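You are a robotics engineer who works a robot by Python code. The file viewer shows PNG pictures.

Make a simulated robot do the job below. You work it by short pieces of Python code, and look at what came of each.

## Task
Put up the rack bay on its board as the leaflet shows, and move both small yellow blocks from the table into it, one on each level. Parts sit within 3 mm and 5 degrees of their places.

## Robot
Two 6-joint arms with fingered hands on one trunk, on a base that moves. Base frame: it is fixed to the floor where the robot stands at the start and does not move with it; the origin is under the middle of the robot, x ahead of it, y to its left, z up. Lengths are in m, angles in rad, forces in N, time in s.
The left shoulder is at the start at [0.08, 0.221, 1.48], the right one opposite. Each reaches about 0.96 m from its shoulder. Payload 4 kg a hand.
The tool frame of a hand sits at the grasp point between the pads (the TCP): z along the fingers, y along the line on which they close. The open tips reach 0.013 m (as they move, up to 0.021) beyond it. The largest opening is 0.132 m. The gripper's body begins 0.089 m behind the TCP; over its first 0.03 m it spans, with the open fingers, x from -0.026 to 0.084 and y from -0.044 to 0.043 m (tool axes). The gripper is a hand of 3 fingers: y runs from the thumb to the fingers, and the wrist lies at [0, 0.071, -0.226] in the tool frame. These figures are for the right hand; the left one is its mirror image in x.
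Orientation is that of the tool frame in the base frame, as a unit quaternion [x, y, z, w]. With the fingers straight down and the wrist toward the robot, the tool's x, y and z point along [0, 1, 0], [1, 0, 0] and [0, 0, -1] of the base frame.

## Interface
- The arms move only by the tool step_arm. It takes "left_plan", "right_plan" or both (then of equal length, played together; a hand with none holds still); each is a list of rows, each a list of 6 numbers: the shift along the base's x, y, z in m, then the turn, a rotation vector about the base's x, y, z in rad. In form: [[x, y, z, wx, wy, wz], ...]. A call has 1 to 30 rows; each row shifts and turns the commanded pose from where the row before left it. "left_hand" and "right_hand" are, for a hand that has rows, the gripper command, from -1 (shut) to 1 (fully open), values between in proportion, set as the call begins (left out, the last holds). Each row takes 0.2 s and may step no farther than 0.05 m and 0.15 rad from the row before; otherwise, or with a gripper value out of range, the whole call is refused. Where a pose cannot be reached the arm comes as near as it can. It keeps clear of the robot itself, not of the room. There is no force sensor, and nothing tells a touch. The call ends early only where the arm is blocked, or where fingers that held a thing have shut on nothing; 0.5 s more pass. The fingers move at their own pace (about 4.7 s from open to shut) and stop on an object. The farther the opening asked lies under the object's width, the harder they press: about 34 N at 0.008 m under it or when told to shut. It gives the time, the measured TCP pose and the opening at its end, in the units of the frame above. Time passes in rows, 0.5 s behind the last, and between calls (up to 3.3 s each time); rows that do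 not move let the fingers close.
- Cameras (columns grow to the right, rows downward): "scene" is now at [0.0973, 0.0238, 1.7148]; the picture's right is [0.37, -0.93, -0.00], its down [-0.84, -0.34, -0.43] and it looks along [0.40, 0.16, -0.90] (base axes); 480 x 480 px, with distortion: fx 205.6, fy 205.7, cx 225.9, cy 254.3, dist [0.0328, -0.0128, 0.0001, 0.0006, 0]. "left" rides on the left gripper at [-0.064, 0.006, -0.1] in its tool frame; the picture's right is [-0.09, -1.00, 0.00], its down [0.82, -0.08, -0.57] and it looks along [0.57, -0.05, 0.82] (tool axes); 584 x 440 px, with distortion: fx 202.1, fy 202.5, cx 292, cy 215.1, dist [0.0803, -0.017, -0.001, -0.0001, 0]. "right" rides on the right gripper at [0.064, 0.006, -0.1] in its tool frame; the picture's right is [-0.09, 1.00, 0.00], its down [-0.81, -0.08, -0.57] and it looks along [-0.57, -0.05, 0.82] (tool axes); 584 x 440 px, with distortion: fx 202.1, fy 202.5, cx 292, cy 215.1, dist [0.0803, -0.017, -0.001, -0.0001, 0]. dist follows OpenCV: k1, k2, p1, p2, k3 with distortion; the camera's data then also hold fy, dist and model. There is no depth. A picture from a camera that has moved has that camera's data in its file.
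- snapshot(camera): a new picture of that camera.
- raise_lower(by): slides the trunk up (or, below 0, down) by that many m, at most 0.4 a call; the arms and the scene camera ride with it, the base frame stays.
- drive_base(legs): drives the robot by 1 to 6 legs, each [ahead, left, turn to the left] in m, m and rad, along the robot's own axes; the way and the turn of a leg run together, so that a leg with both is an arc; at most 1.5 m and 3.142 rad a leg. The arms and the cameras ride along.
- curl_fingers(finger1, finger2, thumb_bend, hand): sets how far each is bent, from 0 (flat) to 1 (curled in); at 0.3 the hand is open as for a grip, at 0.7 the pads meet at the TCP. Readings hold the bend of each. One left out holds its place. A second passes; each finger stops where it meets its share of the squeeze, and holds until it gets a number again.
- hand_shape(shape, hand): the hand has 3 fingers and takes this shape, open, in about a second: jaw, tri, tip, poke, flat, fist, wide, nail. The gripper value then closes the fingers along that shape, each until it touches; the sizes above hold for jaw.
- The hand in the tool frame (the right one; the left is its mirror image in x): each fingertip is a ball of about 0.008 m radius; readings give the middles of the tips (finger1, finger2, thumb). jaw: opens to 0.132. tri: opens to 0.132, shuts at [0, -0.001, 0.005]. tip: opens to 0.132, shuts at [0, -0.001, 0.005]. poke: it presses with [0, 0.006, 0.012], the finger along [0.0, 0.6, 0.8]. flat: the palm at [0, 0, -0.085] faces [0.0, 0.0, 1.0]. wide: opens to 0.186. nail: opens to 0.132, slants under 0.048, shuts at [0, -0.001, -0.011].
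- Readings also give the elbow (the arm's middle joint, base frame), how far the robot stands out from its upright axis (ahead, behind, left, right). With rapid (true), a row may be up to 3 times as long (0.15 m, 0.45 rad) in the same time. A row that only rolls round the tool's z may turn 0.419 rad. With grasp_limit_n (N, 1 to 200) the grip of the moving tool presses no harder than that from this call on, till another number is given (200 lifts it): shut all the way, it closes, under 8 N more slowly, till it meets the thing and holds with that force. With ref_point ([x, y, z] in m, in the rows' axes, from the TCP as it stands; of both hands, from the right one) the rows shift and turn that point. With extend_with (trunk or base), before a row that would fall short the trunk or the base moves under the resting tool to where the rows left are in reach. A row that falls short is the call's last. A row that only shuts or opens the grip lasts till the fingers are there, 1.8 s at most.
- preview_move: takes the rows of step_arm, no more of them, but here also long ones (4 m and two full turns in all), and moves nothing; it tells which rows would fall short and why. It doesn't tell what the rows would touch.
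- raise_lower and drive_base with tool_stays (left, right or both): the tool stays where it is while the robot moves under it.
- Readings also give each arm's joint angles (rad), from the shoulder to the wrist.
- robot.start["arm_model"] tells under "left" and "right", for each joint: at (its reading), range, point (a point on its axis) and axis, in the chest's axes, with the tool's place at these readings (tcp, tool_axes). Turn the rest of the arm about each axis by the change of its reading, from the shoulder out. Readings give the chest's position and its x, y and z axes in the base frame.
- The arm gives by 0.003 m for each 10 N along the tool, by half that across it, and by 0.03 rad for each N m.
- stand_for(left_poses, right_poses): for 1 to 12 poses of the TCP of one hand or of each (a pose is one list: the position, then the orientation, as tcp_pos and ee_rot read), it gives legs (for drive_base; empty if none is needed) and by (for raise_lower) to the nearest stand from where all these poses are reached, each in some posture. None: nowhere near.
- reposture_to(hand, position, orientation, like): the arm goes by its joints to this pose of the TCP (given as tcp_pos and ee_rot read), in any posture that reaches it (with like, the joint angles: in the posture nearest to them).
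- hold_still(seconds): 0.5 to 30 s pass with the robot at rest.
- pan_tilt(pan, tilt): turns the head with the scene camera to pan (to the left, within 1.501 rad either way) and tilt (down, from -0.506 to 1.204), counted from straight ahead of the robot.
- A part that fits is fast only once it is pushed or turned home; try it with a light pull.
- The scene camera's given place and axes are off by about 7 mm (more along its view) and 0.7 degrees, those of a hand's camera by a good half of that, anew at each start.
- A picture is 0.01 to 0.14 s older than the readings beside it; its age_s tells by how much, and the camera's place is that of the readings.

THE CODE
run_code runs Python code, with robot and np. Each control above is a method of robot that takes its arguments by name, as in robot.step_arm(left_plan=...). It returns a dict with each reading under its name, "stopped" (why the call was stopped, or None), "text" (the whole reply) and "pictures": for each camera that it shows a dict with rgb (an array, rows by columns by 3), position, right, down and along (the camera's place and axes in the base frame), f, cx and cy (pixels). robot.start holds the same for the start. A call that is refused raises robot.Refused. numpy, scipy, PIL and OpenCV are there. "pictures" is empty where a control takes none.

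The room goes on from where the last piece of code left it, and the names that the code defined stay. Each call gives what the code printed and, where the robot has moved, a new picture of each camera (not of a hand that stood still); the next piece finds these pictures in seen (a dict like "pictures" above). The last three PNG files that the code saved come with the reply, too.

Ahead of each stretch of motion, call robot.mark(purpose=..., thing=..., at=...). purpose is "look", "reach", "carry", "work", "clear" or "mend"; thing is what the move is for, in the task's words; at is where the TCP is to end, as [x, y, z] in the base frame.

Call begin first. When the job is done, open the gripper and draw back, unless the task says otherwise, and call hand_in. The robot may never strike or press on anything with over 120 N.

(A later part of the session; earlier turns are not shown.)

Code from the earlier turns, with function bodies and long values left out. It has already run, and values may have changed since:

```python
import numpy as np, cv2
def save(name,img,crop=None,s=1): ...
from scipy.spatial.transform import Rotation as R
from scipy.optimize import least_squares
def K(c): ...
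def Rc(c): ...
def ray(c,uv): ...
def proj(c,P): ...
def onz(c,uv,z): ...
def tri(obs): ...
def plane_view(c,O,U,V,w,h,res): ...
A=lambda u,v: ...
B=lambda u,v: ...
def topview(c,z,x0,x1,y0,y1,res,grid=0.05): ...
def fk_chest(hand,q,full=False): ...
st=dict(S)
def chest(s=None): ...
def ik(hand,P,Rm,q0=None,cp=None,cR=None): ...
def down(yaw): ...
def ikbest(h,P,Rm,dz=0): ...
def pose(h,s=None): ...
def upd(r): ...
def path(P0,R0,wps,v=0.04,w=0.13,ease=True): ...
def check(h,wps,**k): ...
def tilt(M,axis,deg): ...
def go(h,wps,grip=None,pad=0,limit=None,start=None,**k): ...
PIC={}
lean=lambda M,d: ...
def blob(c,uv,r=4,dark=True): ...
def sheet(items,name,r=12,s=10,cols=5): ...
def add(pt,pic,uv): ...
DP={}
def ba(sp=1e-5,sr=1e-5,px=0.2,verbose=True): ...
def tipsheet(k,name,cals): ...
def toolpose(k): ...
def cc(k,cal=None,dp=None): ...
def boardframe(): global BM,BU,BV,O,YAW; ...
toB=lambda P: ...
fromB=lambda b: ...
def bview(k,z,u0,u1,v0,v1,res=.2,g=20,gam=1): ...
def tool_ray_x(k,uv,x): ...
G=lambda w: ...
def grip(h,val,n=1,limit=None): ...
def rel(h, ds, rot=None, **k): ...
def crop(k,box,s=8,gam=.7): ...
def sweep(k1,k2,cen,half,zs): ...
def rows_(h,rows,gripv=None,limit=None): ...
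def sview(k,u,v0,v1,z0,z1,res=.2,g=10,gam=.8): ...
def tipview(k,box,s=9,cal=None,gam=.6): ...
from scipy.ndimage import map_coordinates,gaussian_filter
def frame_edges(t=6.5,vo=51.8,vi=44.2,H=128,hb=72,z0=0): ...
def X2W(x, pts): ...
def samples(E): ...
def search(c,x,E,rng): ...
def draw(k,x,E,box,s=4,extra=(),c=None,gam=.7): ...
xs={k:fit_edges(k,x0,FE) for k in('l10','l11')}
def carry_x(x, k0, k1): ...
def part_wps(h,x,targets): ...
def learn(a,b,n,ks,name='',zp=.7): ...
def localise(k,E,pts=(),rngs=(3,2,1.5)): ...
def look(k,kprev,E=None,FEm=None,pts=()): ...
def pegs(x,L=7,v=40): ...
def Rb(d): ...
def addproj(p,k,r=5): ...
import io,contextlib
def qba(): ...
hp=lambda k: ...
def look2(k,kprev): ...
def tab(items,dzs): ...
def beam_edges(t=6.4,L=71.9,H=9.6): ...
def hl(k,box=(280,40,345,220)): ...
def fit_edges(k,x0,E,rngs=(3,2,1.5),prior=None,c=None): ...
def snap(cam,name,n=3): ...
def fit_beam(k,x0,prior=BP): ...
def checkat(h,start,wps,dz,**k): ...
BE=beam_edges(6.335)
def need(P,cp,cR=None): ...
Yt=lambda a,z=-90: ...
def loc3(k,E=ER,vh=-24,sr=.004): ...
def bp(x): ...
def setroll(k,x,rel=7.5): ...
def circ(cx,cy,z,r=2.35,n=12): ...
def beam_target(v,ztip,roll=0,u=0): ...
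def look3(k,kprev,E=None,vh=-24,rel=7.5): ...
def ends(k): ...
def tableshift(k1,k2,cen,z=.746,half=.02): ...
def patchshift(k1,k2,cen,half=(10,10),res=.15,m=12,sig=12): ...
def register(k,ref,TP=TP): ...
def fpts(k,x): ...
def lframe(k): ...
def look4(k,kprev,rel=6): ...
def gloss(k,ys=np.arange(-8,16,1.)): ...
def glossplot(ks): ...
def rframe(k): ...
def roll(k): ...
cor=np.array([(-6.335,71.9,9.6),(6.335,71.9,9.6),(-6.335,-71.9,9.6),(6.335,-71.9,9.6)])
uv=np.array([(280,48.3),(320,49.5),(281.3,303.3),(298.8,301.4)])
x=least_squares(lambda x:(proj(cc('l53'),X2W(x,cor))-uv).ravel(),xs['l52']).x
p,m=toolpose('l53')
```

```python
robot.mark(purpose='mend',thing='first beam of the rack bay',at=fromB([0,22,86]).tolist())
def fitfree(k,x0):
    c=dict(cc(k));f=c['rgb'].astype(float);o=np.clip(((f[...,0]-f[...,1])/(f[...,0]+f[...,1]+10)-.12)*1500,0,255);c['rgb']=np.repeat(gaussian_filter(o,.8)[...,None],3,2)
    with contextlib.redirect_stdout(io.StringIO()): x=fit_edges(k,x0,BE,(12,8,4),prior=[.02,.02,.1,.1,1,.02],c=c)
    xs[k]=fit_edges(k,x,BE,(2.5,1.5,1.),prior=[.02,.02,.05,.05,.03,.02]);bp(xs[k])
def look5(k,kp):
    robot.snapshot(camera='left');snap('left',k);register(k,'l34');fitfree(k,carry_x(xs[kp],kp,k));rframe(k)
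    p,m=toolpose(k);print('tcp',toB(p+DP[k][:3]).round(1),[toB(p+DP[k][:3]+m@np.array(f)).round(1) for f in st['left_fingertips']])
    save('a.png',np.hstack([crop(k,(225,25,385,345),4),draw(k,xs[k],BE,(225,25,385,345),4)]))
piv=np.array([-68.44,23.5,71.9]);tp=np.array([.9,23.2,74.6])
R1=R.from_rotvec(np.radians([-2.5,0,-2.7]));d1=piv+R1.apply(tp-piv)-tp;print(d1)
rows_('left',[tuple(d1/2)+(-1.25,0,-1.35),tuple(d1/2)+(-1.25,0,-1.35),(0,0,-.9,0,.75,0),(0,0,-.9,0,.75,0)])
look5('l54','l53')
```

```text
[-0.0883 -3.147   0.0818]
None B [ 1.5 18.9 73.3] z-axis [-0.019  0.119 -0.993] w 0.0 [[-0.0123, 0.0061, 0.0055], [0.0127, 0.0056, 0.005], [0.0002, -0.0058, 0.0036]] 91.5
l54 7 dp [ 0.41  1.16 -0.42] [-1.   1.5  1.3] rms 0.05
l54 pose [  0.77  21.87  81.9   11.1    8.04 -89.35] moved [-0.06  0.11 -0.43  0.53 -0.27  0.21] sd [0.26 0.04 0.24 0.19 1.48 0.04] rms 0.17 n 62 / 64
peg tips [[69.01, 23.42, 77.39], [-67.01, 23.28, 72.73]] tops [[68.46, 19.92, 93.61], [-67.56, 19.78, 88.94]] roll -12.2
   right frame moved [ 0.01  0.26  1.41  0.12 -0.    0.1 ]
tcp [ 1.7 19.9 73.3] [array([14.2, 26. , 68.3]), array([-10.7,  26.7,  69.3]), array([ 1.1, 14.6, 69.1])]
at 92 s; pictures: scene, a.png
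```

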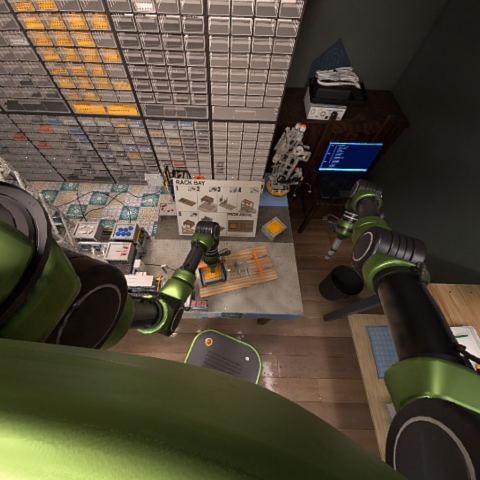

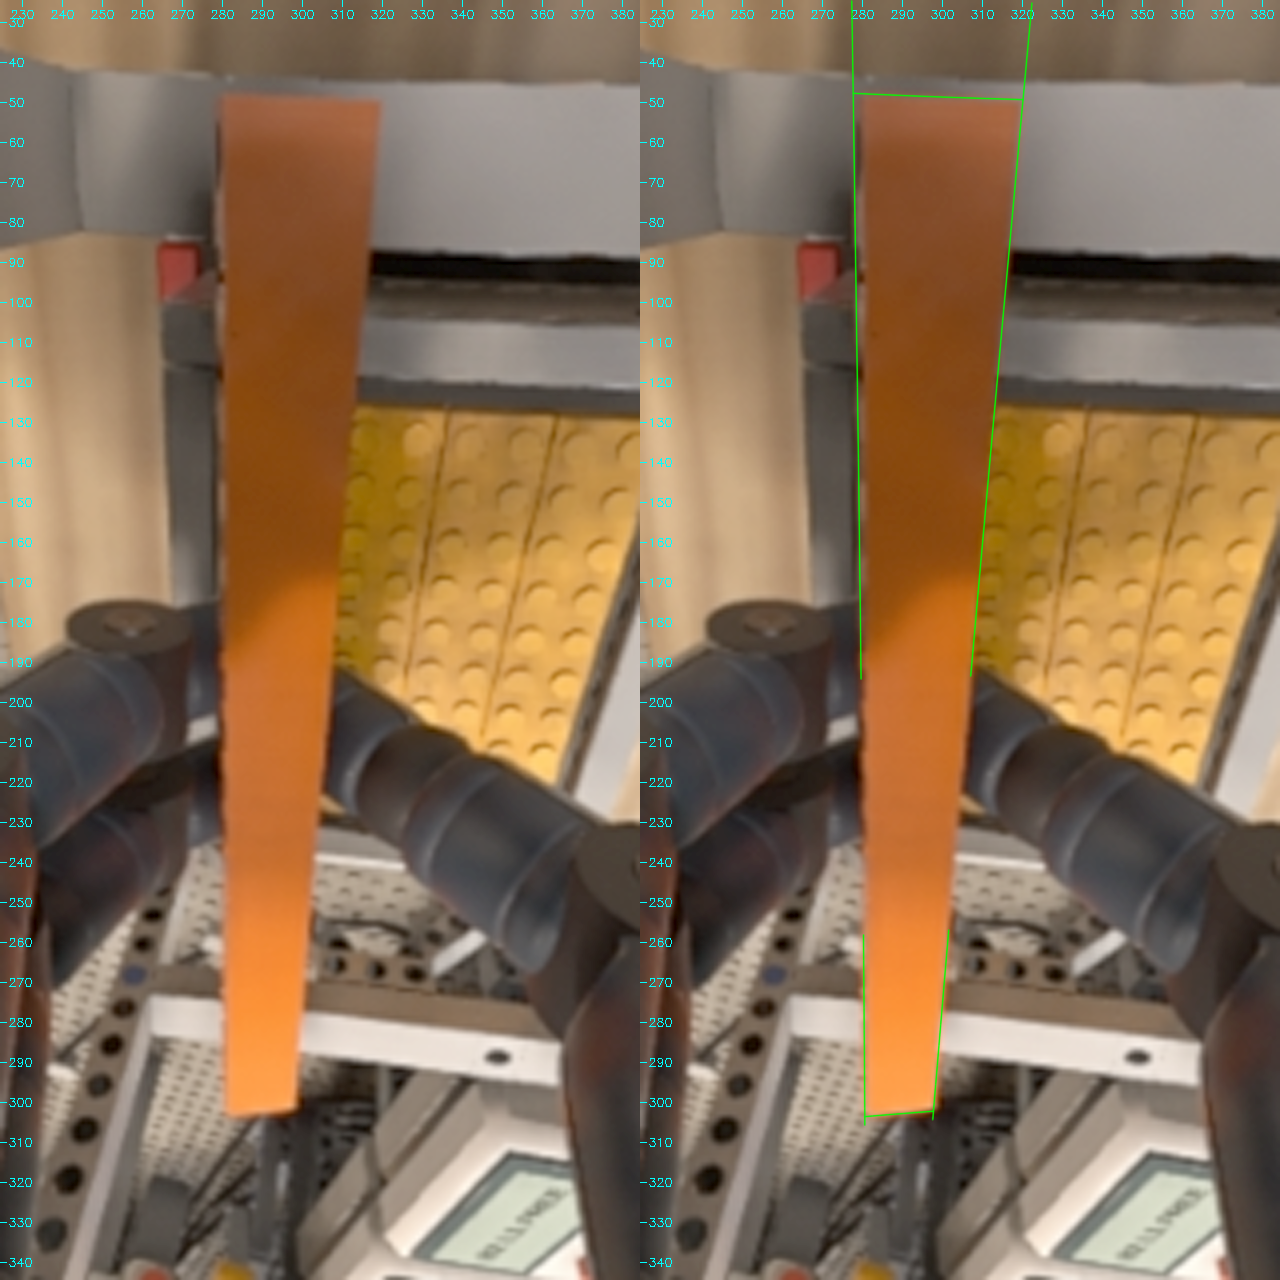

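```python
xs['l54']=carry_x(xs['l53'],'l53','l54');bp(xs['l54']);print(toB(cc('l54')['position']))
lframe('l54')
c=cc('l54');print(proj(c,X2W(xs['l54'],[(-6.335,68,9.6),(-6.335,68,-.4),(6.335,68,9.6)])))
save('a.png',np.hstack([crop('l54',(265,35,335,99),10),crop('l54',(258,256,328,320),10)]))
```

```text
peg tips [[68.63, 23.64, 72.43], [-67.47, 23.27, 72.33]] tops [[68.63, 20.03, 88.63], [-67.47, 19.66, 88.53]] roll -12.6
[ 69.001   12.773  172.8834]
l54 [[0.8, 1.6], [0.2, 1.1], [-0.1, 1.3], [-0.1, 1.4], [-0.1, 1.6], [0.1, 1.7], [0.1, 1.8], [-0.2, 2.1], [0.4, 2.2], [0.9, 3.1], [1.6, 1.3], [0.9, 1.4], [0.7, 1.3], [0.8, 1.4]]
   left frame moved [-0.42 -0.08  1.58  0.39  0.68 -0.33] rms 0.29
[[280.3093  64.3717]
 [278.6941  64.1008]
 [318.5782  65.7732]]
at 92 s; pictures: a.png
```

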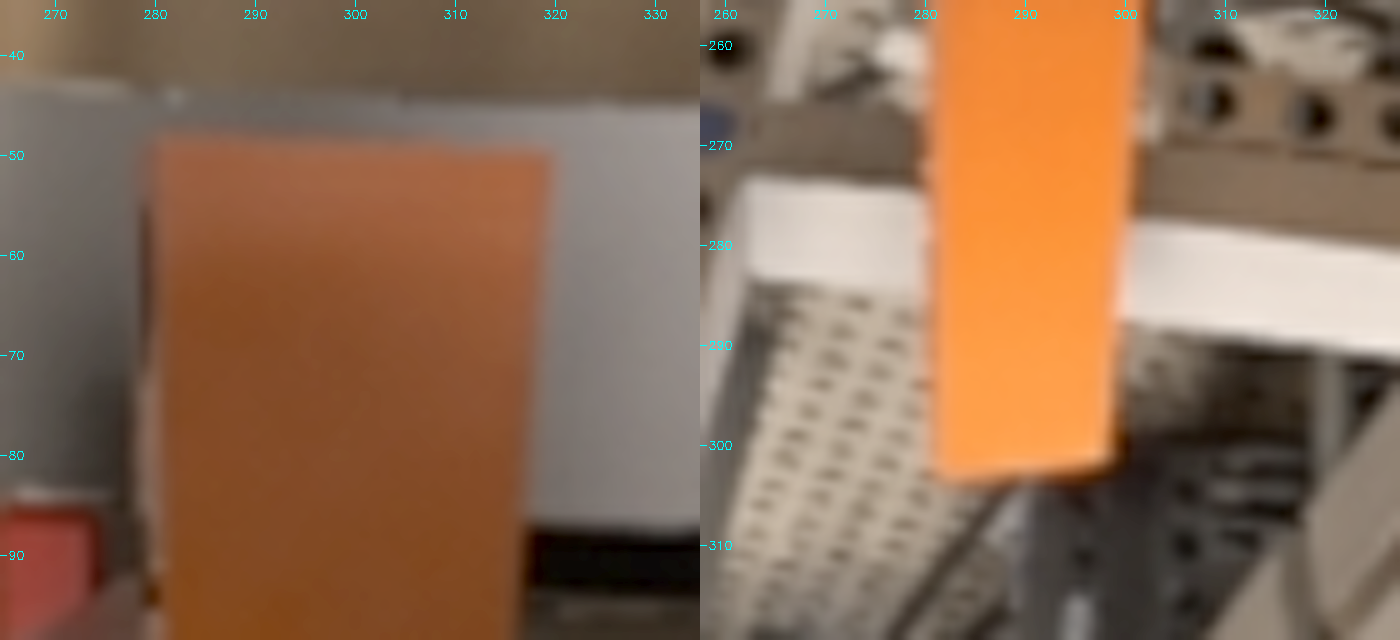

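```python
rows_('left',[(-.5,1.2,0)])
r=upd(robot.curl_fingers(finger1=0.67,finger2=0.67,hand='left'));print(r['stopped'],st['left_fingertips'],st['left_bend'])
look5('l55','l54')
```

```text
None B [ 1.1 20.5 73. ] z-axis [-0.019  0.119 -0.993] w 0.0 [[-0.0123, 0.0061, 0.0055], [0.0127, 0.0056, 0.005], [0.0002, -0.0058, 0.0036]] 92.2
None [[-0.0121, 0.0086, 0.005], [0.0117, 0.009, 0.0053], [0.0001, -0.0031, 0.005]] [0.69, 0.69, 0.7]
l55 7 dp [0.19 1.5  0.3 ] [0.3 2.7 0.8] rms 0.05
l55 pose [ -0.52  25.83  81.95  14.17  11.34 -87.25] moved [-0.82  0.2   0.7   1.37  3.84  0.35] sd [0.25 0.04 0.29 0.22 1.44 0.05] rms 0.2 n 62 / 64
peg tips [[67.64, 29.93, 77.7], [-68.31, 25.67, 72.76]] tops [[67.21, 25.26, 93.62], [-68.74, 20.99, 88.69]] roll -16.4
   right frame moved [ 0.12  0.25  1.37 -0.85 -0.14  0.08]
tcp [ 0.5 21.5 73.5] [array([12.9, 30. , 69.2]), array([-10.8,  31.6,  69.6]), array([ 0.1, 19. , 68.1])]
at 93 s; pictures: scene, a.png
```

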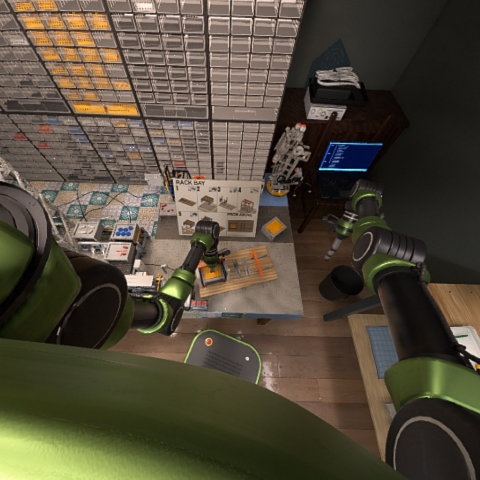

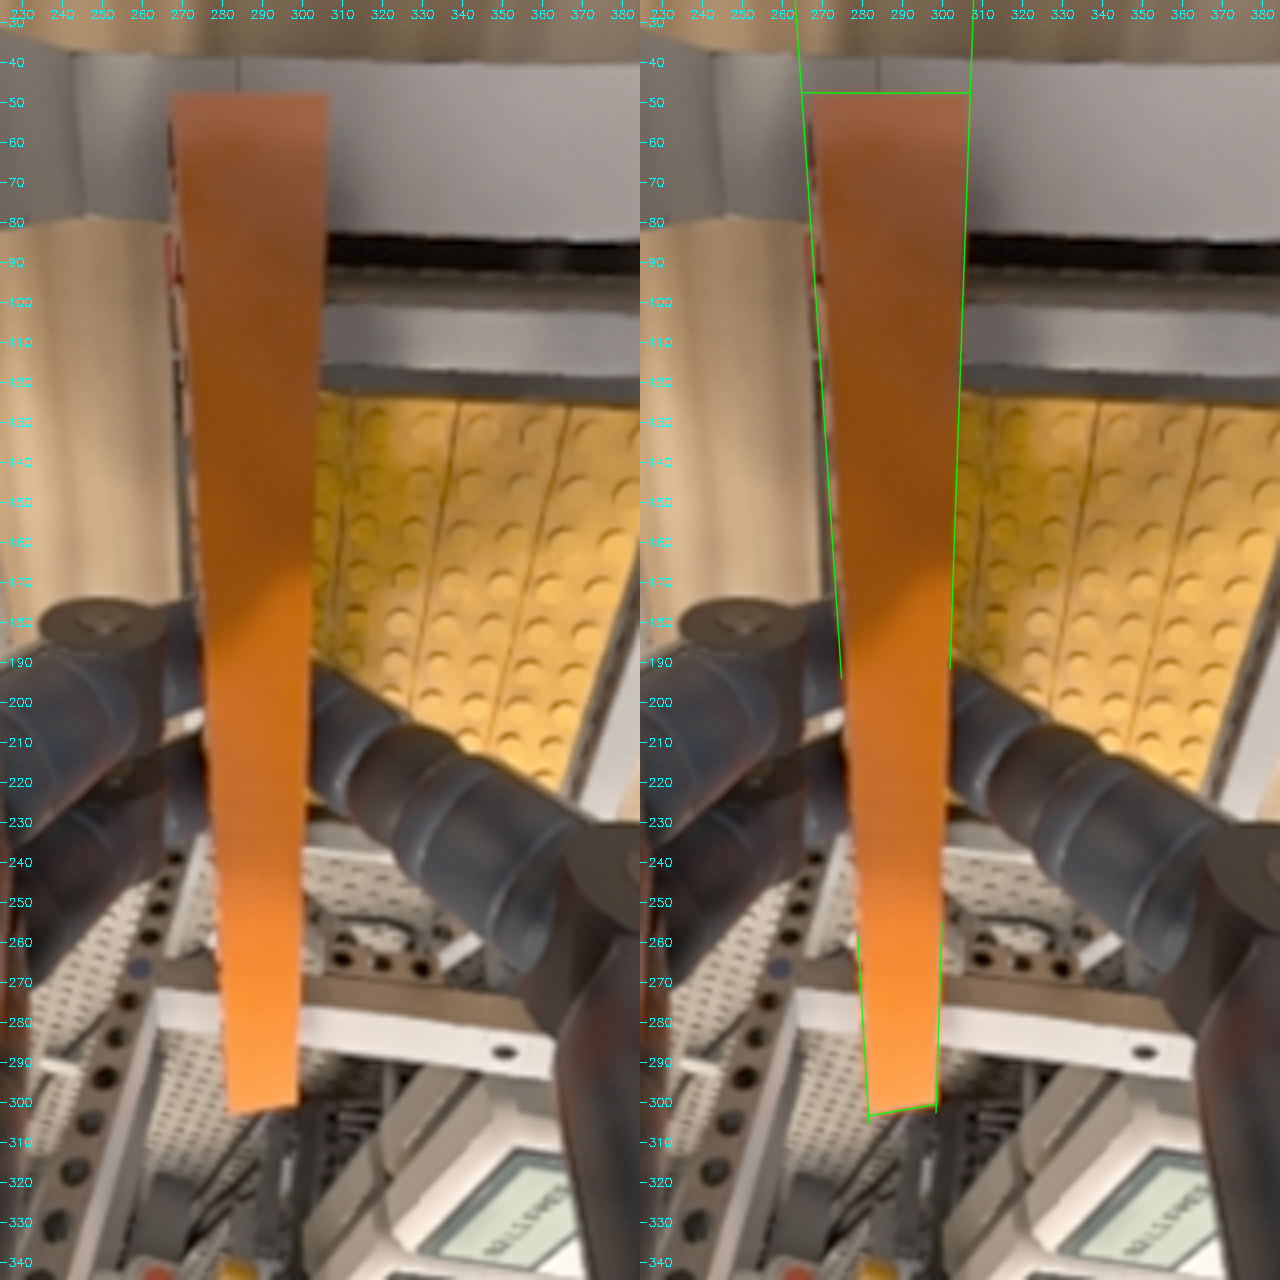

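```python
uv=np.array([(267.3,48),(306.3,47.5),(281.5,303),(298.8,300.3)])
xs['l55']=least_squares(lambda x:(proj(cc('l55'),X2W(x,cor))-uv).ravel(),xs['l54']).x;bp(xs['l55'])
rows_('left',[(0,1.6,1.5,.3,-.3,.4),(0,1.6,2.5,.5,-.3,.4),(0,1,3.5,.6,-.3,.4),(0,.3,3.5,.6,-.2,0),(0,0,2,.4,0,0)],G(.017),200)
look5('l56','l55') if False else None
robot.snapshot(camera='left');snap('left','l56');register('l56','l34');save('a.png',np.hstack([crop('l56',(225,25,385,345),4),np.vstack([crop('l56',(275,35,345,99),10),crop('l56',(250,256,320,320),10)])]))
```

```text
peg tips [[67.19, 30.29, 71.34], [-68.81, 25.36, 72.31]] tops [[67.47, 25.89, 87.35], [-68.54, 20.96, 88.31]] roll -15.3
None B [ 0.7 24.3 86.5] z-axis [-0.004  0.158 -0.987] w 0.0181 [[-0.0123, 0.0166, 0.0054], [0.0124, 0.0165, 0.0057], [0.0, -0.0179, 0.0044]] 95.0
l56 7 dp [ 0.12  0.97 -0.26] [-0.2  0.7  1.8] rms 0.06
at 95 s; pictures: scene, left, a.png
```

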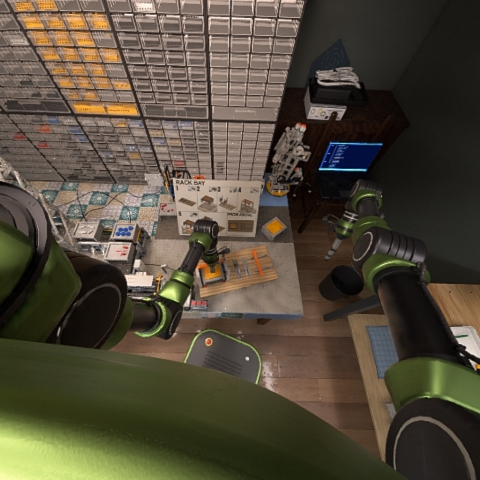

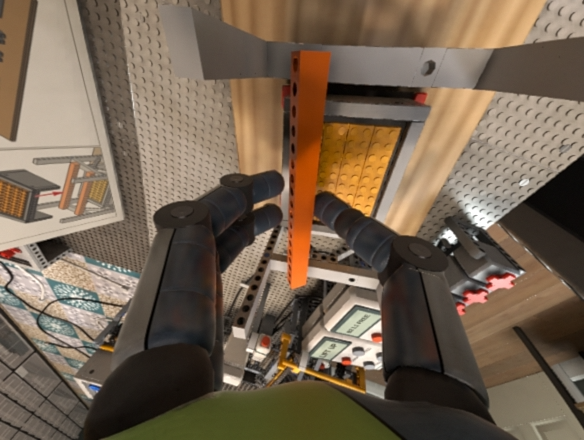

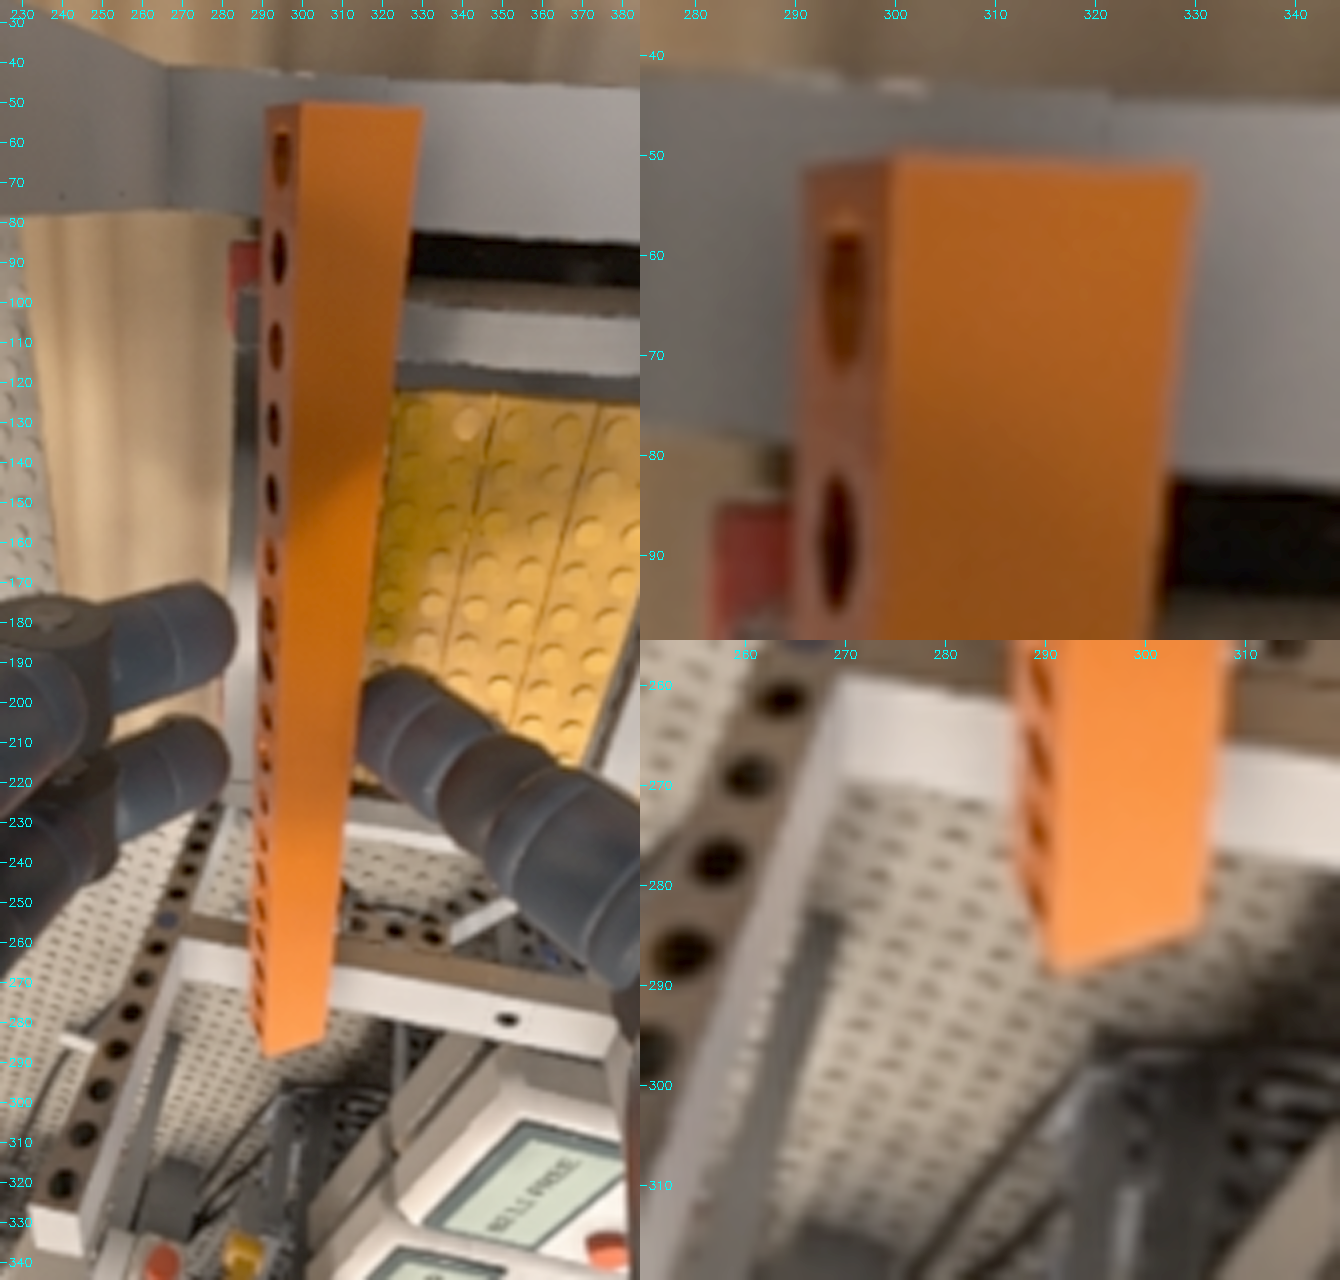

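```python
cor6=np.vstack([cor,[(-6.335,71.9,-.4),(-6.335,-71.9,-.4)]])
uv=np.array([(299.8,49.9),(330.5,51.7),(290.8,289),(305.6,284.5),(291,51.8),(286.7,279)])
r=least_squares(lambda x:(proj(cc('l56'),X2W(x,cor6))-uv).ravel(),xs['l55']);xs['l56']=r.x;bp(r.x);print(r.fun.round(1))
print('section',toB(X2W(r.x,[(-6.335,0,9.6),(6.335,0,9.6),(6.335,0,-.4),(-6.335,0,-.4)])).round(1))
k='l56';p,m=toolpose(k);print('tcp',toB(p+DP[k][:3]).round(1),[toB(p+DP[k][:3]+m@np.array(f)).round(1) for f in st['left_fingertips']]);rframe(k);lframe(k)
```

```text
peg tips [[67.33, 30.94, 71.26], [-68.71, 26.85, 71.77]] tops [[67.62, 23.01, 85.84], [-68.41, 18.92, 86.35]] roll -28.5
[ 0.1  0.1 -0.1  0.1 -0.1  0.   0.1  0.1 -0.  -0.2  0.  -0.1]
section [[-0.6 26.5 89.1]
 [-0.2 15.4 83.1]
 [-0.4 20.2 74.3]
 [-0.7 31.3 80.3]]
tcp [ 0.4 25.7 86.5] [array([13.2, 42.6, 83.7]), array([-11.5,  43.3,  83.5]), array([-0.2,  8.7, 79.3])]
   right frame moved [ 0.33 -0.04 -0.91 -0.54 -0.14 -0.42]
l56 [[-0.7, -0.1], [-0.8, 0.3], [-1.4, 0.2], [-2.0, 0.0], [-2.7, 0.2], [-2.6, 0.1], [-2.7, 0.0], [-3.8, 0.2], [-3.1, -0.1], [-4.1, 0.3], [-1.5, 1.0], [-1.9, 1.0], [-1.3, 1.2], [-1.8, 1.9]]
   left frame moved [ 0.12 -0.14  1.22 -1.28 -0.42 -0.15] rms 0.21
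at 95 s; pictures: none, as the robot has not moved
```

```python
rows_('left',[(0,.8,.9,.2,0,.7),(0,1.0,.9,.2,0,.7),(0,1.1,.8,.2,0,.7),(0,1.1,.6,.2,0,.7)])
robot.snapshot(camera='left');snap('left','l57');register('l57','l34');save('a.png',np.hstack([crop('l57',(225,25,385,345),4),np.vstack([crop('l57',(275,35,345,99),10),crop('l57',(250,256,320,320),10)])]))
```

```text
None B [ 0.5 27.9 91.4] z-axis [-0.01   0.17  -0.985] w 0.0181 [[-0.0123, 0.0166, 0.0054], [0.0124, 0.0165, 0.0057], [0.0, -0.0179, 0.0044]] 96.3
l57 8 dp [ 1.08  1.52 -0.9 ] [0.7 1.  1.1] rms 0.08
at 96 s; pictures: scene, left, a.png
```

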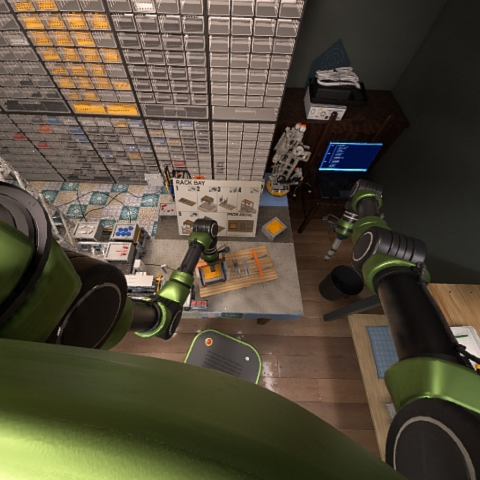

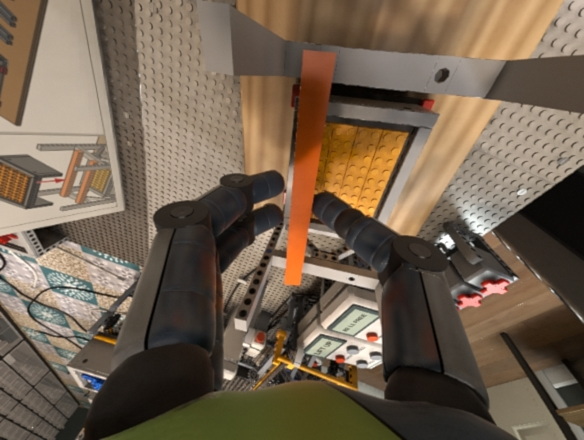

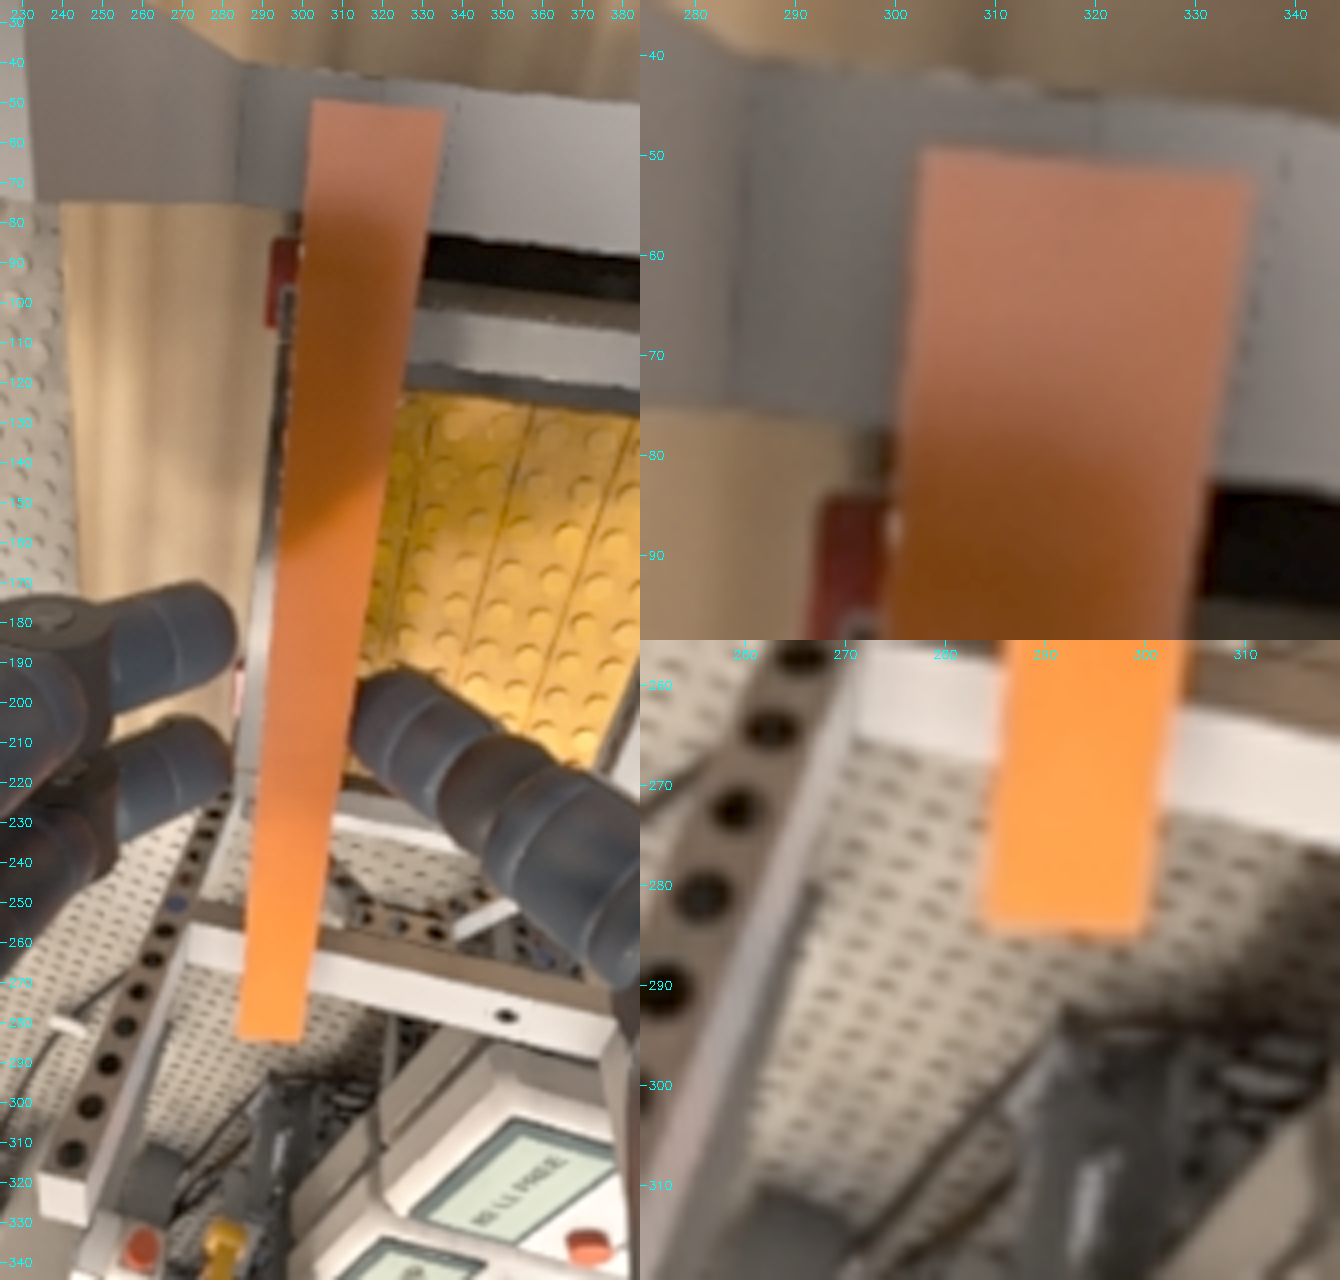

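```python
uv=np.array([(302.7,49.4),(335.8,52.3),(283.6,284.4),(299.7,285.2)])
x=least_squares(lambda x:(proj(cc('l57'),X2W(x,cor))-uv).ravel(),xs['l51']).x;xs['l57']=fit_edges('l57',x,BE,(1.5,1.),prior=[.02,.02,.05,.05,.03,.02]);bp(xs['l57']);roll('l57')
k='l57';p,m=toolpose(k);tp=toB(p+DP[k][:3]);print('tcp',tp.round(1),[toB(p+DP[k][:3]+m@np.array(f)).round(1) for f in st['left_fingertips']])
top=toB(X2W(xs[k],[(0,0,9.6)]))[0];print(top)
```

```text
l57 pose [ -0.05  29.01  80.92  11.11   9.8  -87.83] moved [-0.78  0.06  1.5   1.2   3.88  0.15] sd [0.3  0.03 0.39 0.31 1.68 0.06] rms 0.17 n 63 / 64
peg tips [[68.04, 32.54, 75.34], [-67.99, 28.71, 72.89]] tops [[67.85, 28.7, 91.48], [-68.17, 24.87, 89.04]] roll -13.4
   roll by highlight -7.6 (I 0.21 slope -0.016)
tcp [ 0.6 29.6 89.8] [array([12.6, 47.1, 87.2]), array([-12.1,  46.6,  87.1]), array([ 0.9, 12.7, 82.4])]
[-0.1571 26.7856 90.261 ]
at 96 s; pictures: none, as the robot has not moved
```

```python
xs['l57']=setroll('l57',x,2)
rows_('left',[(0,-2,-1.3),(0,0,0),(0,0,0),(0,0,0),(0,0,0),(0,0,0)],-1,200)
snap('left','l58');register('l58','l34');xs['l58']=fit_beam('l58',setroll('l58',xs['l57'],8));bp(xs['l58']);roll('l58');print('tcp',toB(toolpose('l58')[0]+DP['l58'][:3]))
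save('a.png',draw('l58',xs['l58'],BE,(225,25,385,345),4))
```

```text
None B [ 0.9 25.7 88.2] z-axis [-0.01   0.17  -0.985] w 0.0111 [[-0.0124, 0.0117, 0.0048], [0.0122, 0.0105, 0.0047], [0.0, -0.0106, 0.0026]] 97.6
l58 8 dp [-0.35  1.58 -0.25] [-0.5  1.8  0.6] rms 0.04
l58 pose [ -0.46  27.89  77.23   2.6    0.37 -87.17] moved [-0.23 -0.01 -1.19 -0.09  0.01 -0.11] sd [0.06 0.04 0.31 0.26 0.3  0.04] rms 0.35 n 64 / 64
peg tips [[67.66, 31.44, 71.99], [-68.23, 24.81, 68.48]] tops [[67.26, 30.88, 88.57], [-68.63, 24.25, 85.07]] roll -1.9
   roll by highlight -1.3 (I 0.70 slope -0.109)
tcp [ 0.5441 27.4288 88.0626]
at 98 s; pictures: scene, left, a.png
```

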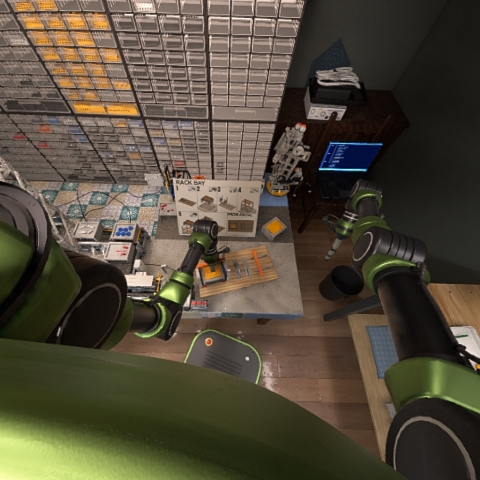

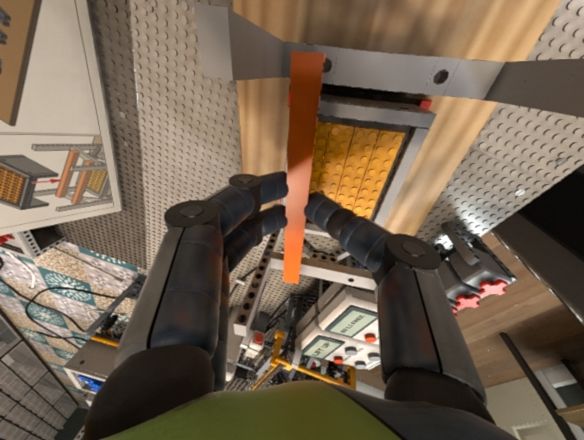

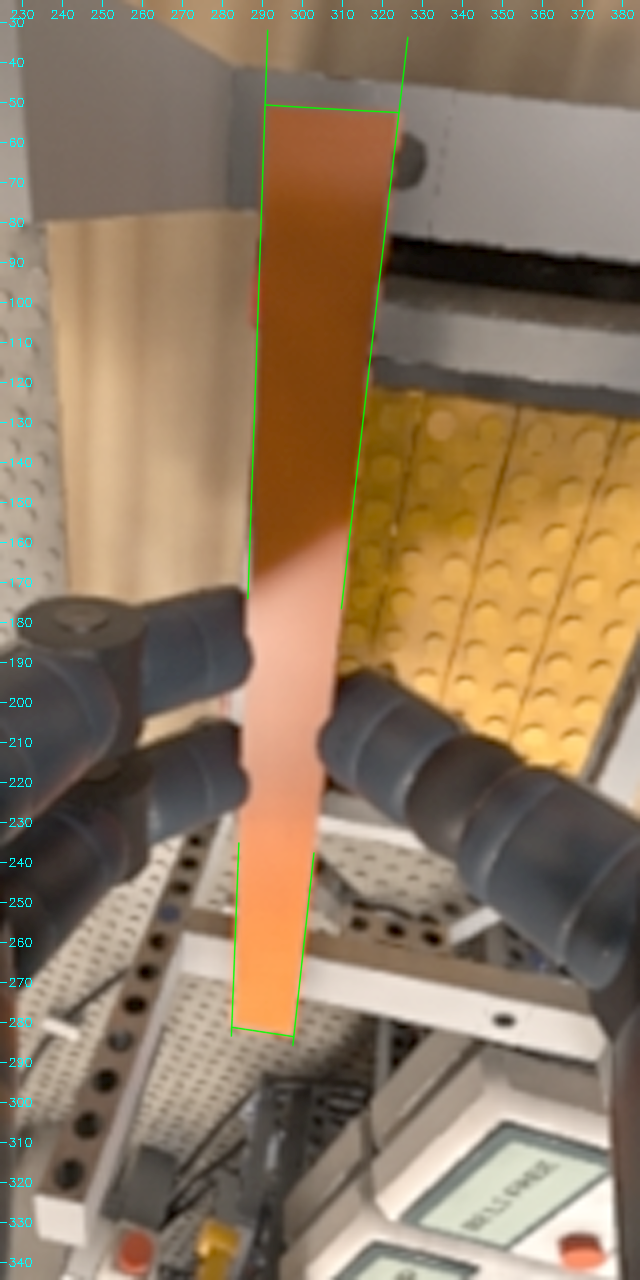

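```python
rframe('l58')
piv=np.array([-68.3,24.7,71.]);tp=np.array([.54,27.43,88.06])
def about(piv,tp,rot):return piv+R.from_rotvec(np.radians(rot)).apply(tp-piv)-tp
d0=about(piv,tp,[0,-.7,0]);d1=about(piv,tp+d0,[-.6,0,-2.85])+[0.2,-.3,0];print(d0,d1)
rows_('left',[tuple(d0)+(0,-.7,0)]+[tuple(d1/3)+(-.2,0,-.95)]*3)
look4('l59','l58',rel=8.5);rframe('l59');roll('l59')
```

```text
right frame moved [ 0.25 -0.03  1.1  -0.19 -0.23 -0.18]
[-0.2136  0.      0.8397] [ 0.2555 -3.5283 -0.0117]
None B [ 1.4 22.4 88.9] z-axis [ 0.01   0.165 -0.986] w 0.011 [[-0.0124, 0.0117, 0.0048], [0.0122, 0.0105, 0.0047], [0.0, -0.0106, 0.0026]] 99.0
l59 8 dp [-0.4   1.22  0.06] [ 0.7  2.2 -0.4] rms 0.06
l59 pose [ -0.05  24.18  78.49   2.69  -1.12 -89.86] moved [ 0.02 -0.05  0.31 -0.11 -0.01 -0.08] sd [0.07 0.04 0.29 0.24 0.3  0.04] rms 0.28 n 64 / 64
peg tips [[68.23, 24.42, 74.38], [-67.75, 24.19, 68.62]] tops [[67.53, 24.13, 90.96], [-68.45, 23.9, 85.2]] roll -1.0
l59 ends [-76.76, 24.23] [71.97, 25.17] w near 13.81 far 13.21
   left frame moved [ 0.16 -0.06  1.45  0.19 -0.11 -0.26] rms 0.16
tcp [ 0.9 23.8 88.5] 0.011 -1.99 R hole (array([ 0.  , -0.45,  0.  ]), 0.9788909554481506)
   right frame moved [ 0.29 -0.01  1.21 -0.01 -0.16 -0.22]
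   roll by highlight -1.4 (I 0.77 slope -0.093)
at 99 s; pictures: scene
```

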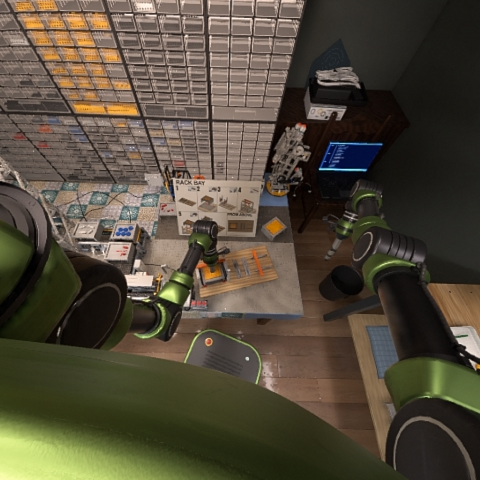

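```python
robot.mark(purpose='work',thing='first beam of the rack bay',at=fromB([0,24,81]).tolist())
d=about(np.array([-67.9,24.2,72.]),np.array([.9,23.8,88.5]),[0,2.4,0]);print(d)
rows_('left',[(d[0]/3-.1,-.15,d[2]/3,-.3,.8,-.1),(d[0]/3,0,d[2]/3,-.3,.8,0),(d[0]/3,0,d[2]/3,-.3,.8,0)])
look4('l60','l59',rel=8.5);rframe('l60');roll('l60')
```

```text
[ 0.6306  0.     -2.8955]
None B [ 1.1 22.1 86.7] z-axis [-0.032  0.148 -0.988] w 0.011 [[-0.0124, 0.0117, 0.0048], [0.0122, 0.0105, 0.0047], [0.0004, -0.0119, 0.0016]] 99.9
l60 7 dp [ 0.94  1.79 -0.5 ] [-0.3  3.   0.4] rms 0.06
l60 pose [  0.46  24.05  75.54  -0.     0.18 -89.82] moved [-0.16 -0.08 -0.9  -0.56  0.02 -0.05] sd [0.07 0.05 0.31 0.26 0.3  0.04] rms 0.25 n 64 / 64
peg tips [[68.49, 24.28, 68.41], [-67.61, 23.84, 68.68]] tops [[68.53, 24.25, 85.01], [-67.57, 23.81, 85.28]] roll -0.1
l60 ends [-76.7, 24.12] [72.45, 24.57] w near 13.14 far 13.12
   left frame moved [ 0.16 -0.08  1.2   0.01 -0.19 -0.19] rms 0.36
tcp [ 1.8 24.1 86.1] 0.011 -2.009 R hole (array([ 0.15, -0.6 ,  0.  ]), 0.9721481204032898)
   right frame moved [ 0.37 -0.01  1.3   0.06 -0.17 -0.17]
   roll by highlight 0.4 (I 0.93 slope -0.108)
at 100 s; pictures: scene
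```

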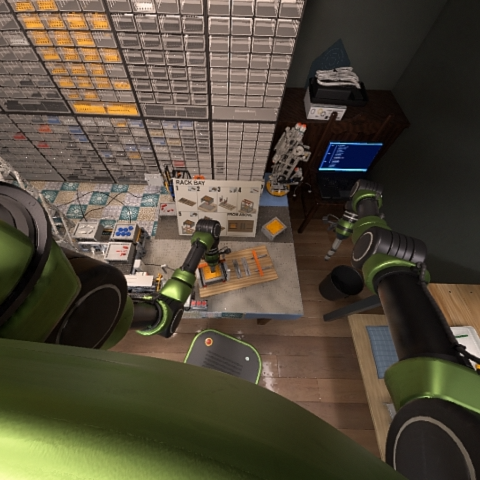

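```python
rows_('left',[(-.3,0,-1.5,.2,0,0),(0,0,-2,.1,0,0),(0,0,-2),(0,0,-2),(0,0,-1.7),(0,0,-1),(0,0,0)])
look4('l61','l60',rel=8.5);rframe('l61');roll('l61')
```

```text
None B [ 1.5 23.7 81.5] z-axis [-0.031  0.154 -0.988] w 0.0111 [[-0.0114, 0.0108, 0.0042], [0.0122, 0.0105, 0.0047], [0.0004, -0.0119, 0.0016]] 101.5
l61 7 dp [ 0.35  0.85 -0.53] [-0.4  2.9  0.4] rms 0.08
l61 pose [  0.08  24.19  71.37  -0.31   0.8  -89.85] moved [-0.12 -0.05 -0.65 -0.38  0.02 -0.02] sd [0.06 0.04 0.28 0.24 0.3  0.04] rms 0.2 n 64 / 64
peg tips [[68.04, 24.41, 63.53], [-68.05, 24.05, 65.21]] tops [[68.25, 24.32, 80.13], [-67.84, 23.96, 81.81]] roll -0.3
l61 ends [-72.05, 23.97] [72.06, 24.19] w near 12.52 far 12.71
   left frame moved [ 0.04  0.03  0.03 -0.01 -0.12 -0.29] rms 0.26
tcp [ 1.6 24.3 81.4] 0.0111 -1.99 R hole (array([-0.15,  0.  ,  0.  ]), 0.9667906761169434)
   right frame moved [-0.03 -0.04 -0.09 -0.05 -0.06 -0.05]
   roll by highlight -0.1 (I 0.89 slope -0.124)
at 102 s; pictures: scene, left
```

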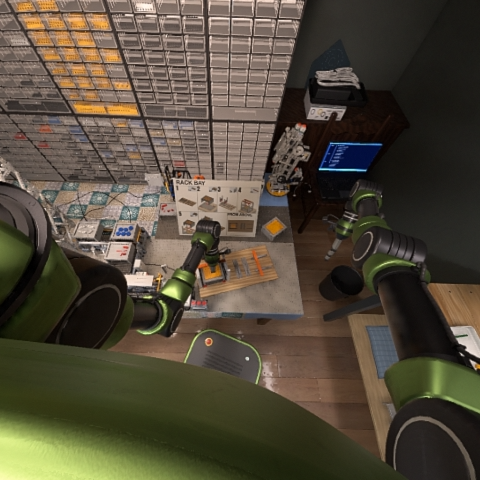

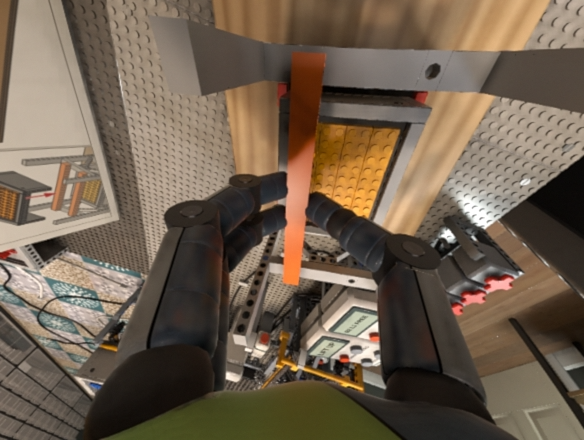

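```python
robot.mark(purpose='clear',thing='first beam of the rack bay',at=fromB([0,24,110]).tolist())
rows_('left',[(0,0,.3),(0,0,.6),(0,0,.7),(0,0,.7)],G(.023))
robot.snapshot(camera='left');snap('left','l62');register('l62','l34');xs['l62']=fit_beam('l62',xs['l61']);bp(xs['l62']);ends('l62');rframe('l62');lframe('l62');roll('l62')
```

```text
None B [ 0.7 22.2 78.3] z-axis [-0.031  0.154 -0.988] w 0.0239 [[-0.0118, 0.0193, 0.0052], [0.0121, 0.0188, 0.0044], [0.0004, -0.0203, 0.0031]] 103.5
l62 7 dp [0.3  1.57 0.49] [-0.5  3.3  0.7] rms 0.06
l62 pose [  0.06  24.23  71.48  -0.38   0.82 -89.92] moved [-0.09 -0.03 -0.57 -0.3  -0.04 -0.03] sd [0.06 0.04 0.28 0.24 0.3  0.04] rms 0.22 n 64 / 64
peg tips [[68.01, 24.36, 63.57], [-68.08, 24.17, 65.39]] tops [[68.23, 24.28, 80.17], [-67.86, 24.09, 81.99]] roll -0.3
l62 ends [-72.32, 24.12] [72.04, 24.14] w near 12.54 far 12.72
   right frame moved [ 0.18  0.02  0.15 -0.01 -0.2  -0.11]
l62 [[0.1, -0.3], [0.2, 0.1], [-0.1, -0.1], [-0.0, -0.1], [-0.0, 0.1], [-0.0, 0.0], [0.2, -0.1], [-0.2, 0.2], [0.3, -0.1], [1.1, -0.5], [-0.7, 0.0], [-0.4, 0.0], [1.2, 0.6], [0.1, 0.5]]
   left frame moved [-0.25  0.01 -0.14 -0.   -0.12 -0.4 ] rms 0.35
   roll by highlight 0.3 (I 0.94 slope -0.123)
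at 104 s; pictures: scene, left
```

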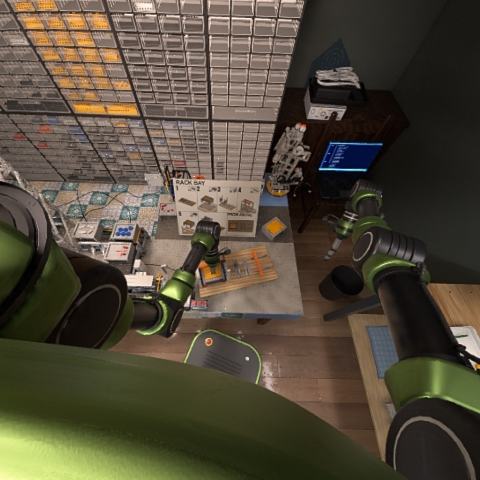

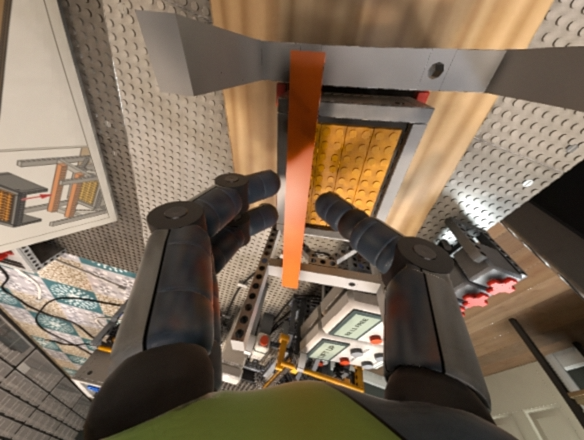

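```python
def safe_go(h,wps,**k):
    kk={a:b for a,b in k.items() if a in('v','w')};rows,pp,rr=path(*pose(h),wps,**kk);tx=robot.preview_move(**{h+'_plan':rows.tolist()})['text']
    if 'every row is in reach' not in tx: print(tx);raise RuntimeError('not in reach')
    return go(h,wps,**k)
wps=[(fromB([1,22.5,100]),Yt(12.5)),(fromB([6,12,127]),Yt(13.5,-73)),(fromB([70,3,152]),Yt(9.5,-47)),(fromB([195,0,112]),Yt(8.5,-8)),(fromB([238.5,0,33]),Yt(8.5,0))]
checkat('left',pose('left'),wps,0,v=.028,w=.12)
robot.mark(purpose='reach',thing='second beam of the rack bay',at=fromB([238.5,0,9.5]).tolist())
safe_go('left',wps,v=.028,w=.12)
snap('left','l63');save('a.png',PIC['l63']['rgb'],None,2);xs['l63']=fit_beam('l63',np.array([238.5,0,0,0,0,0.]));print(toB(toolpose('l63')[0]))
```

```text
[ 1. 22. 78.] [ 0.02  0.06  0.    1.45  0.29 -1.98  0.64] 0.0
[ 1. 23. 94.] [ 0.02  0.02  0.    1.54  0.29 -1.98  0.66] 0.0
[  1.  21. 110.] [ 0.02 -0.01  0.    1.62  0.32 -1.97  0.77] 0.0
[  3.  16. 121.] [ 0.01 -0.03  0.    1.67  0.37 -1.95  0.92] 0.0
[  8.  11. 129.] [-0.01 -0.03  0.    1.71  0.4  -1.92  1.06] 0.0
[ 20.   8. 138.] [-0.02 -0.02  0.    1.72  0.45 -1.89  1.2 ] 0.0
[ 38.   6. 146.] [-0.05  0.    0.    1.71  0.5  -1.85  1.35] 0.0
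[ 58.   4. 151.] [-0.08  0.03  0.    1.7   0.53 -1.79  1.5 ] 0.0
[ 78.   2. 152.] [-0.11  0.05  0.    1.67  0.54 -1.71  1.63] 0.0
[100.   1. 149.] [-0.15  0.08  0.    1.63  0.53 -1.62  1.76] 0.0
[124.   0. 143.] [-0.2   0.11  0.    1.57  0.51 -1.52  1.88] 0.0
[148.   0. 136.] [-0.24  0.15  0.    1.5   0.49 -1.41  2.01] 0.0
[171.   0. 126.] [-0.27  0.19  0.    1.42  0.46 -1.31  2.13] 0.0
[190.   0. 115.] [-0.3   0.23  0.    1.34  0.42 -1.2   2.25] 0.0
[206.  -0. 101.] [-0.33  0.27  0.    1.24  0.39 -1.11  2.32] 0.0
[221.  -0.  77.] [-0.35  0.32  0.    1.1   0.39 -1.01  2.34] 0.0
[233.  -0.  48.] [-0.36  0.38  0.    0.91  0.4  -0.87  2.35] 0.0
[238.   0.  33.] [-0.37  0.43  0.    0.79  0.41 -0.79  2.35] 0.0
left at [0.5674 0.0117 0.8008] err mm [1.8 0.5 0.7] rot deg [-0.05 -0.01 -0.07] w 0.024 t 107.5
l63 pose [237.92   1.58   1.14   0.03   0.01  -0.1 ] moved [-0.64 -0.06  0.12  0.66  0.    0.27] sd [0.06 0.04 0.33 0.29 0.3  0.04] rms 0.07 n 64 / 64
[238.3928   1.9747  33.1271]
at 107 s; pictures: scene, left, a.png
```

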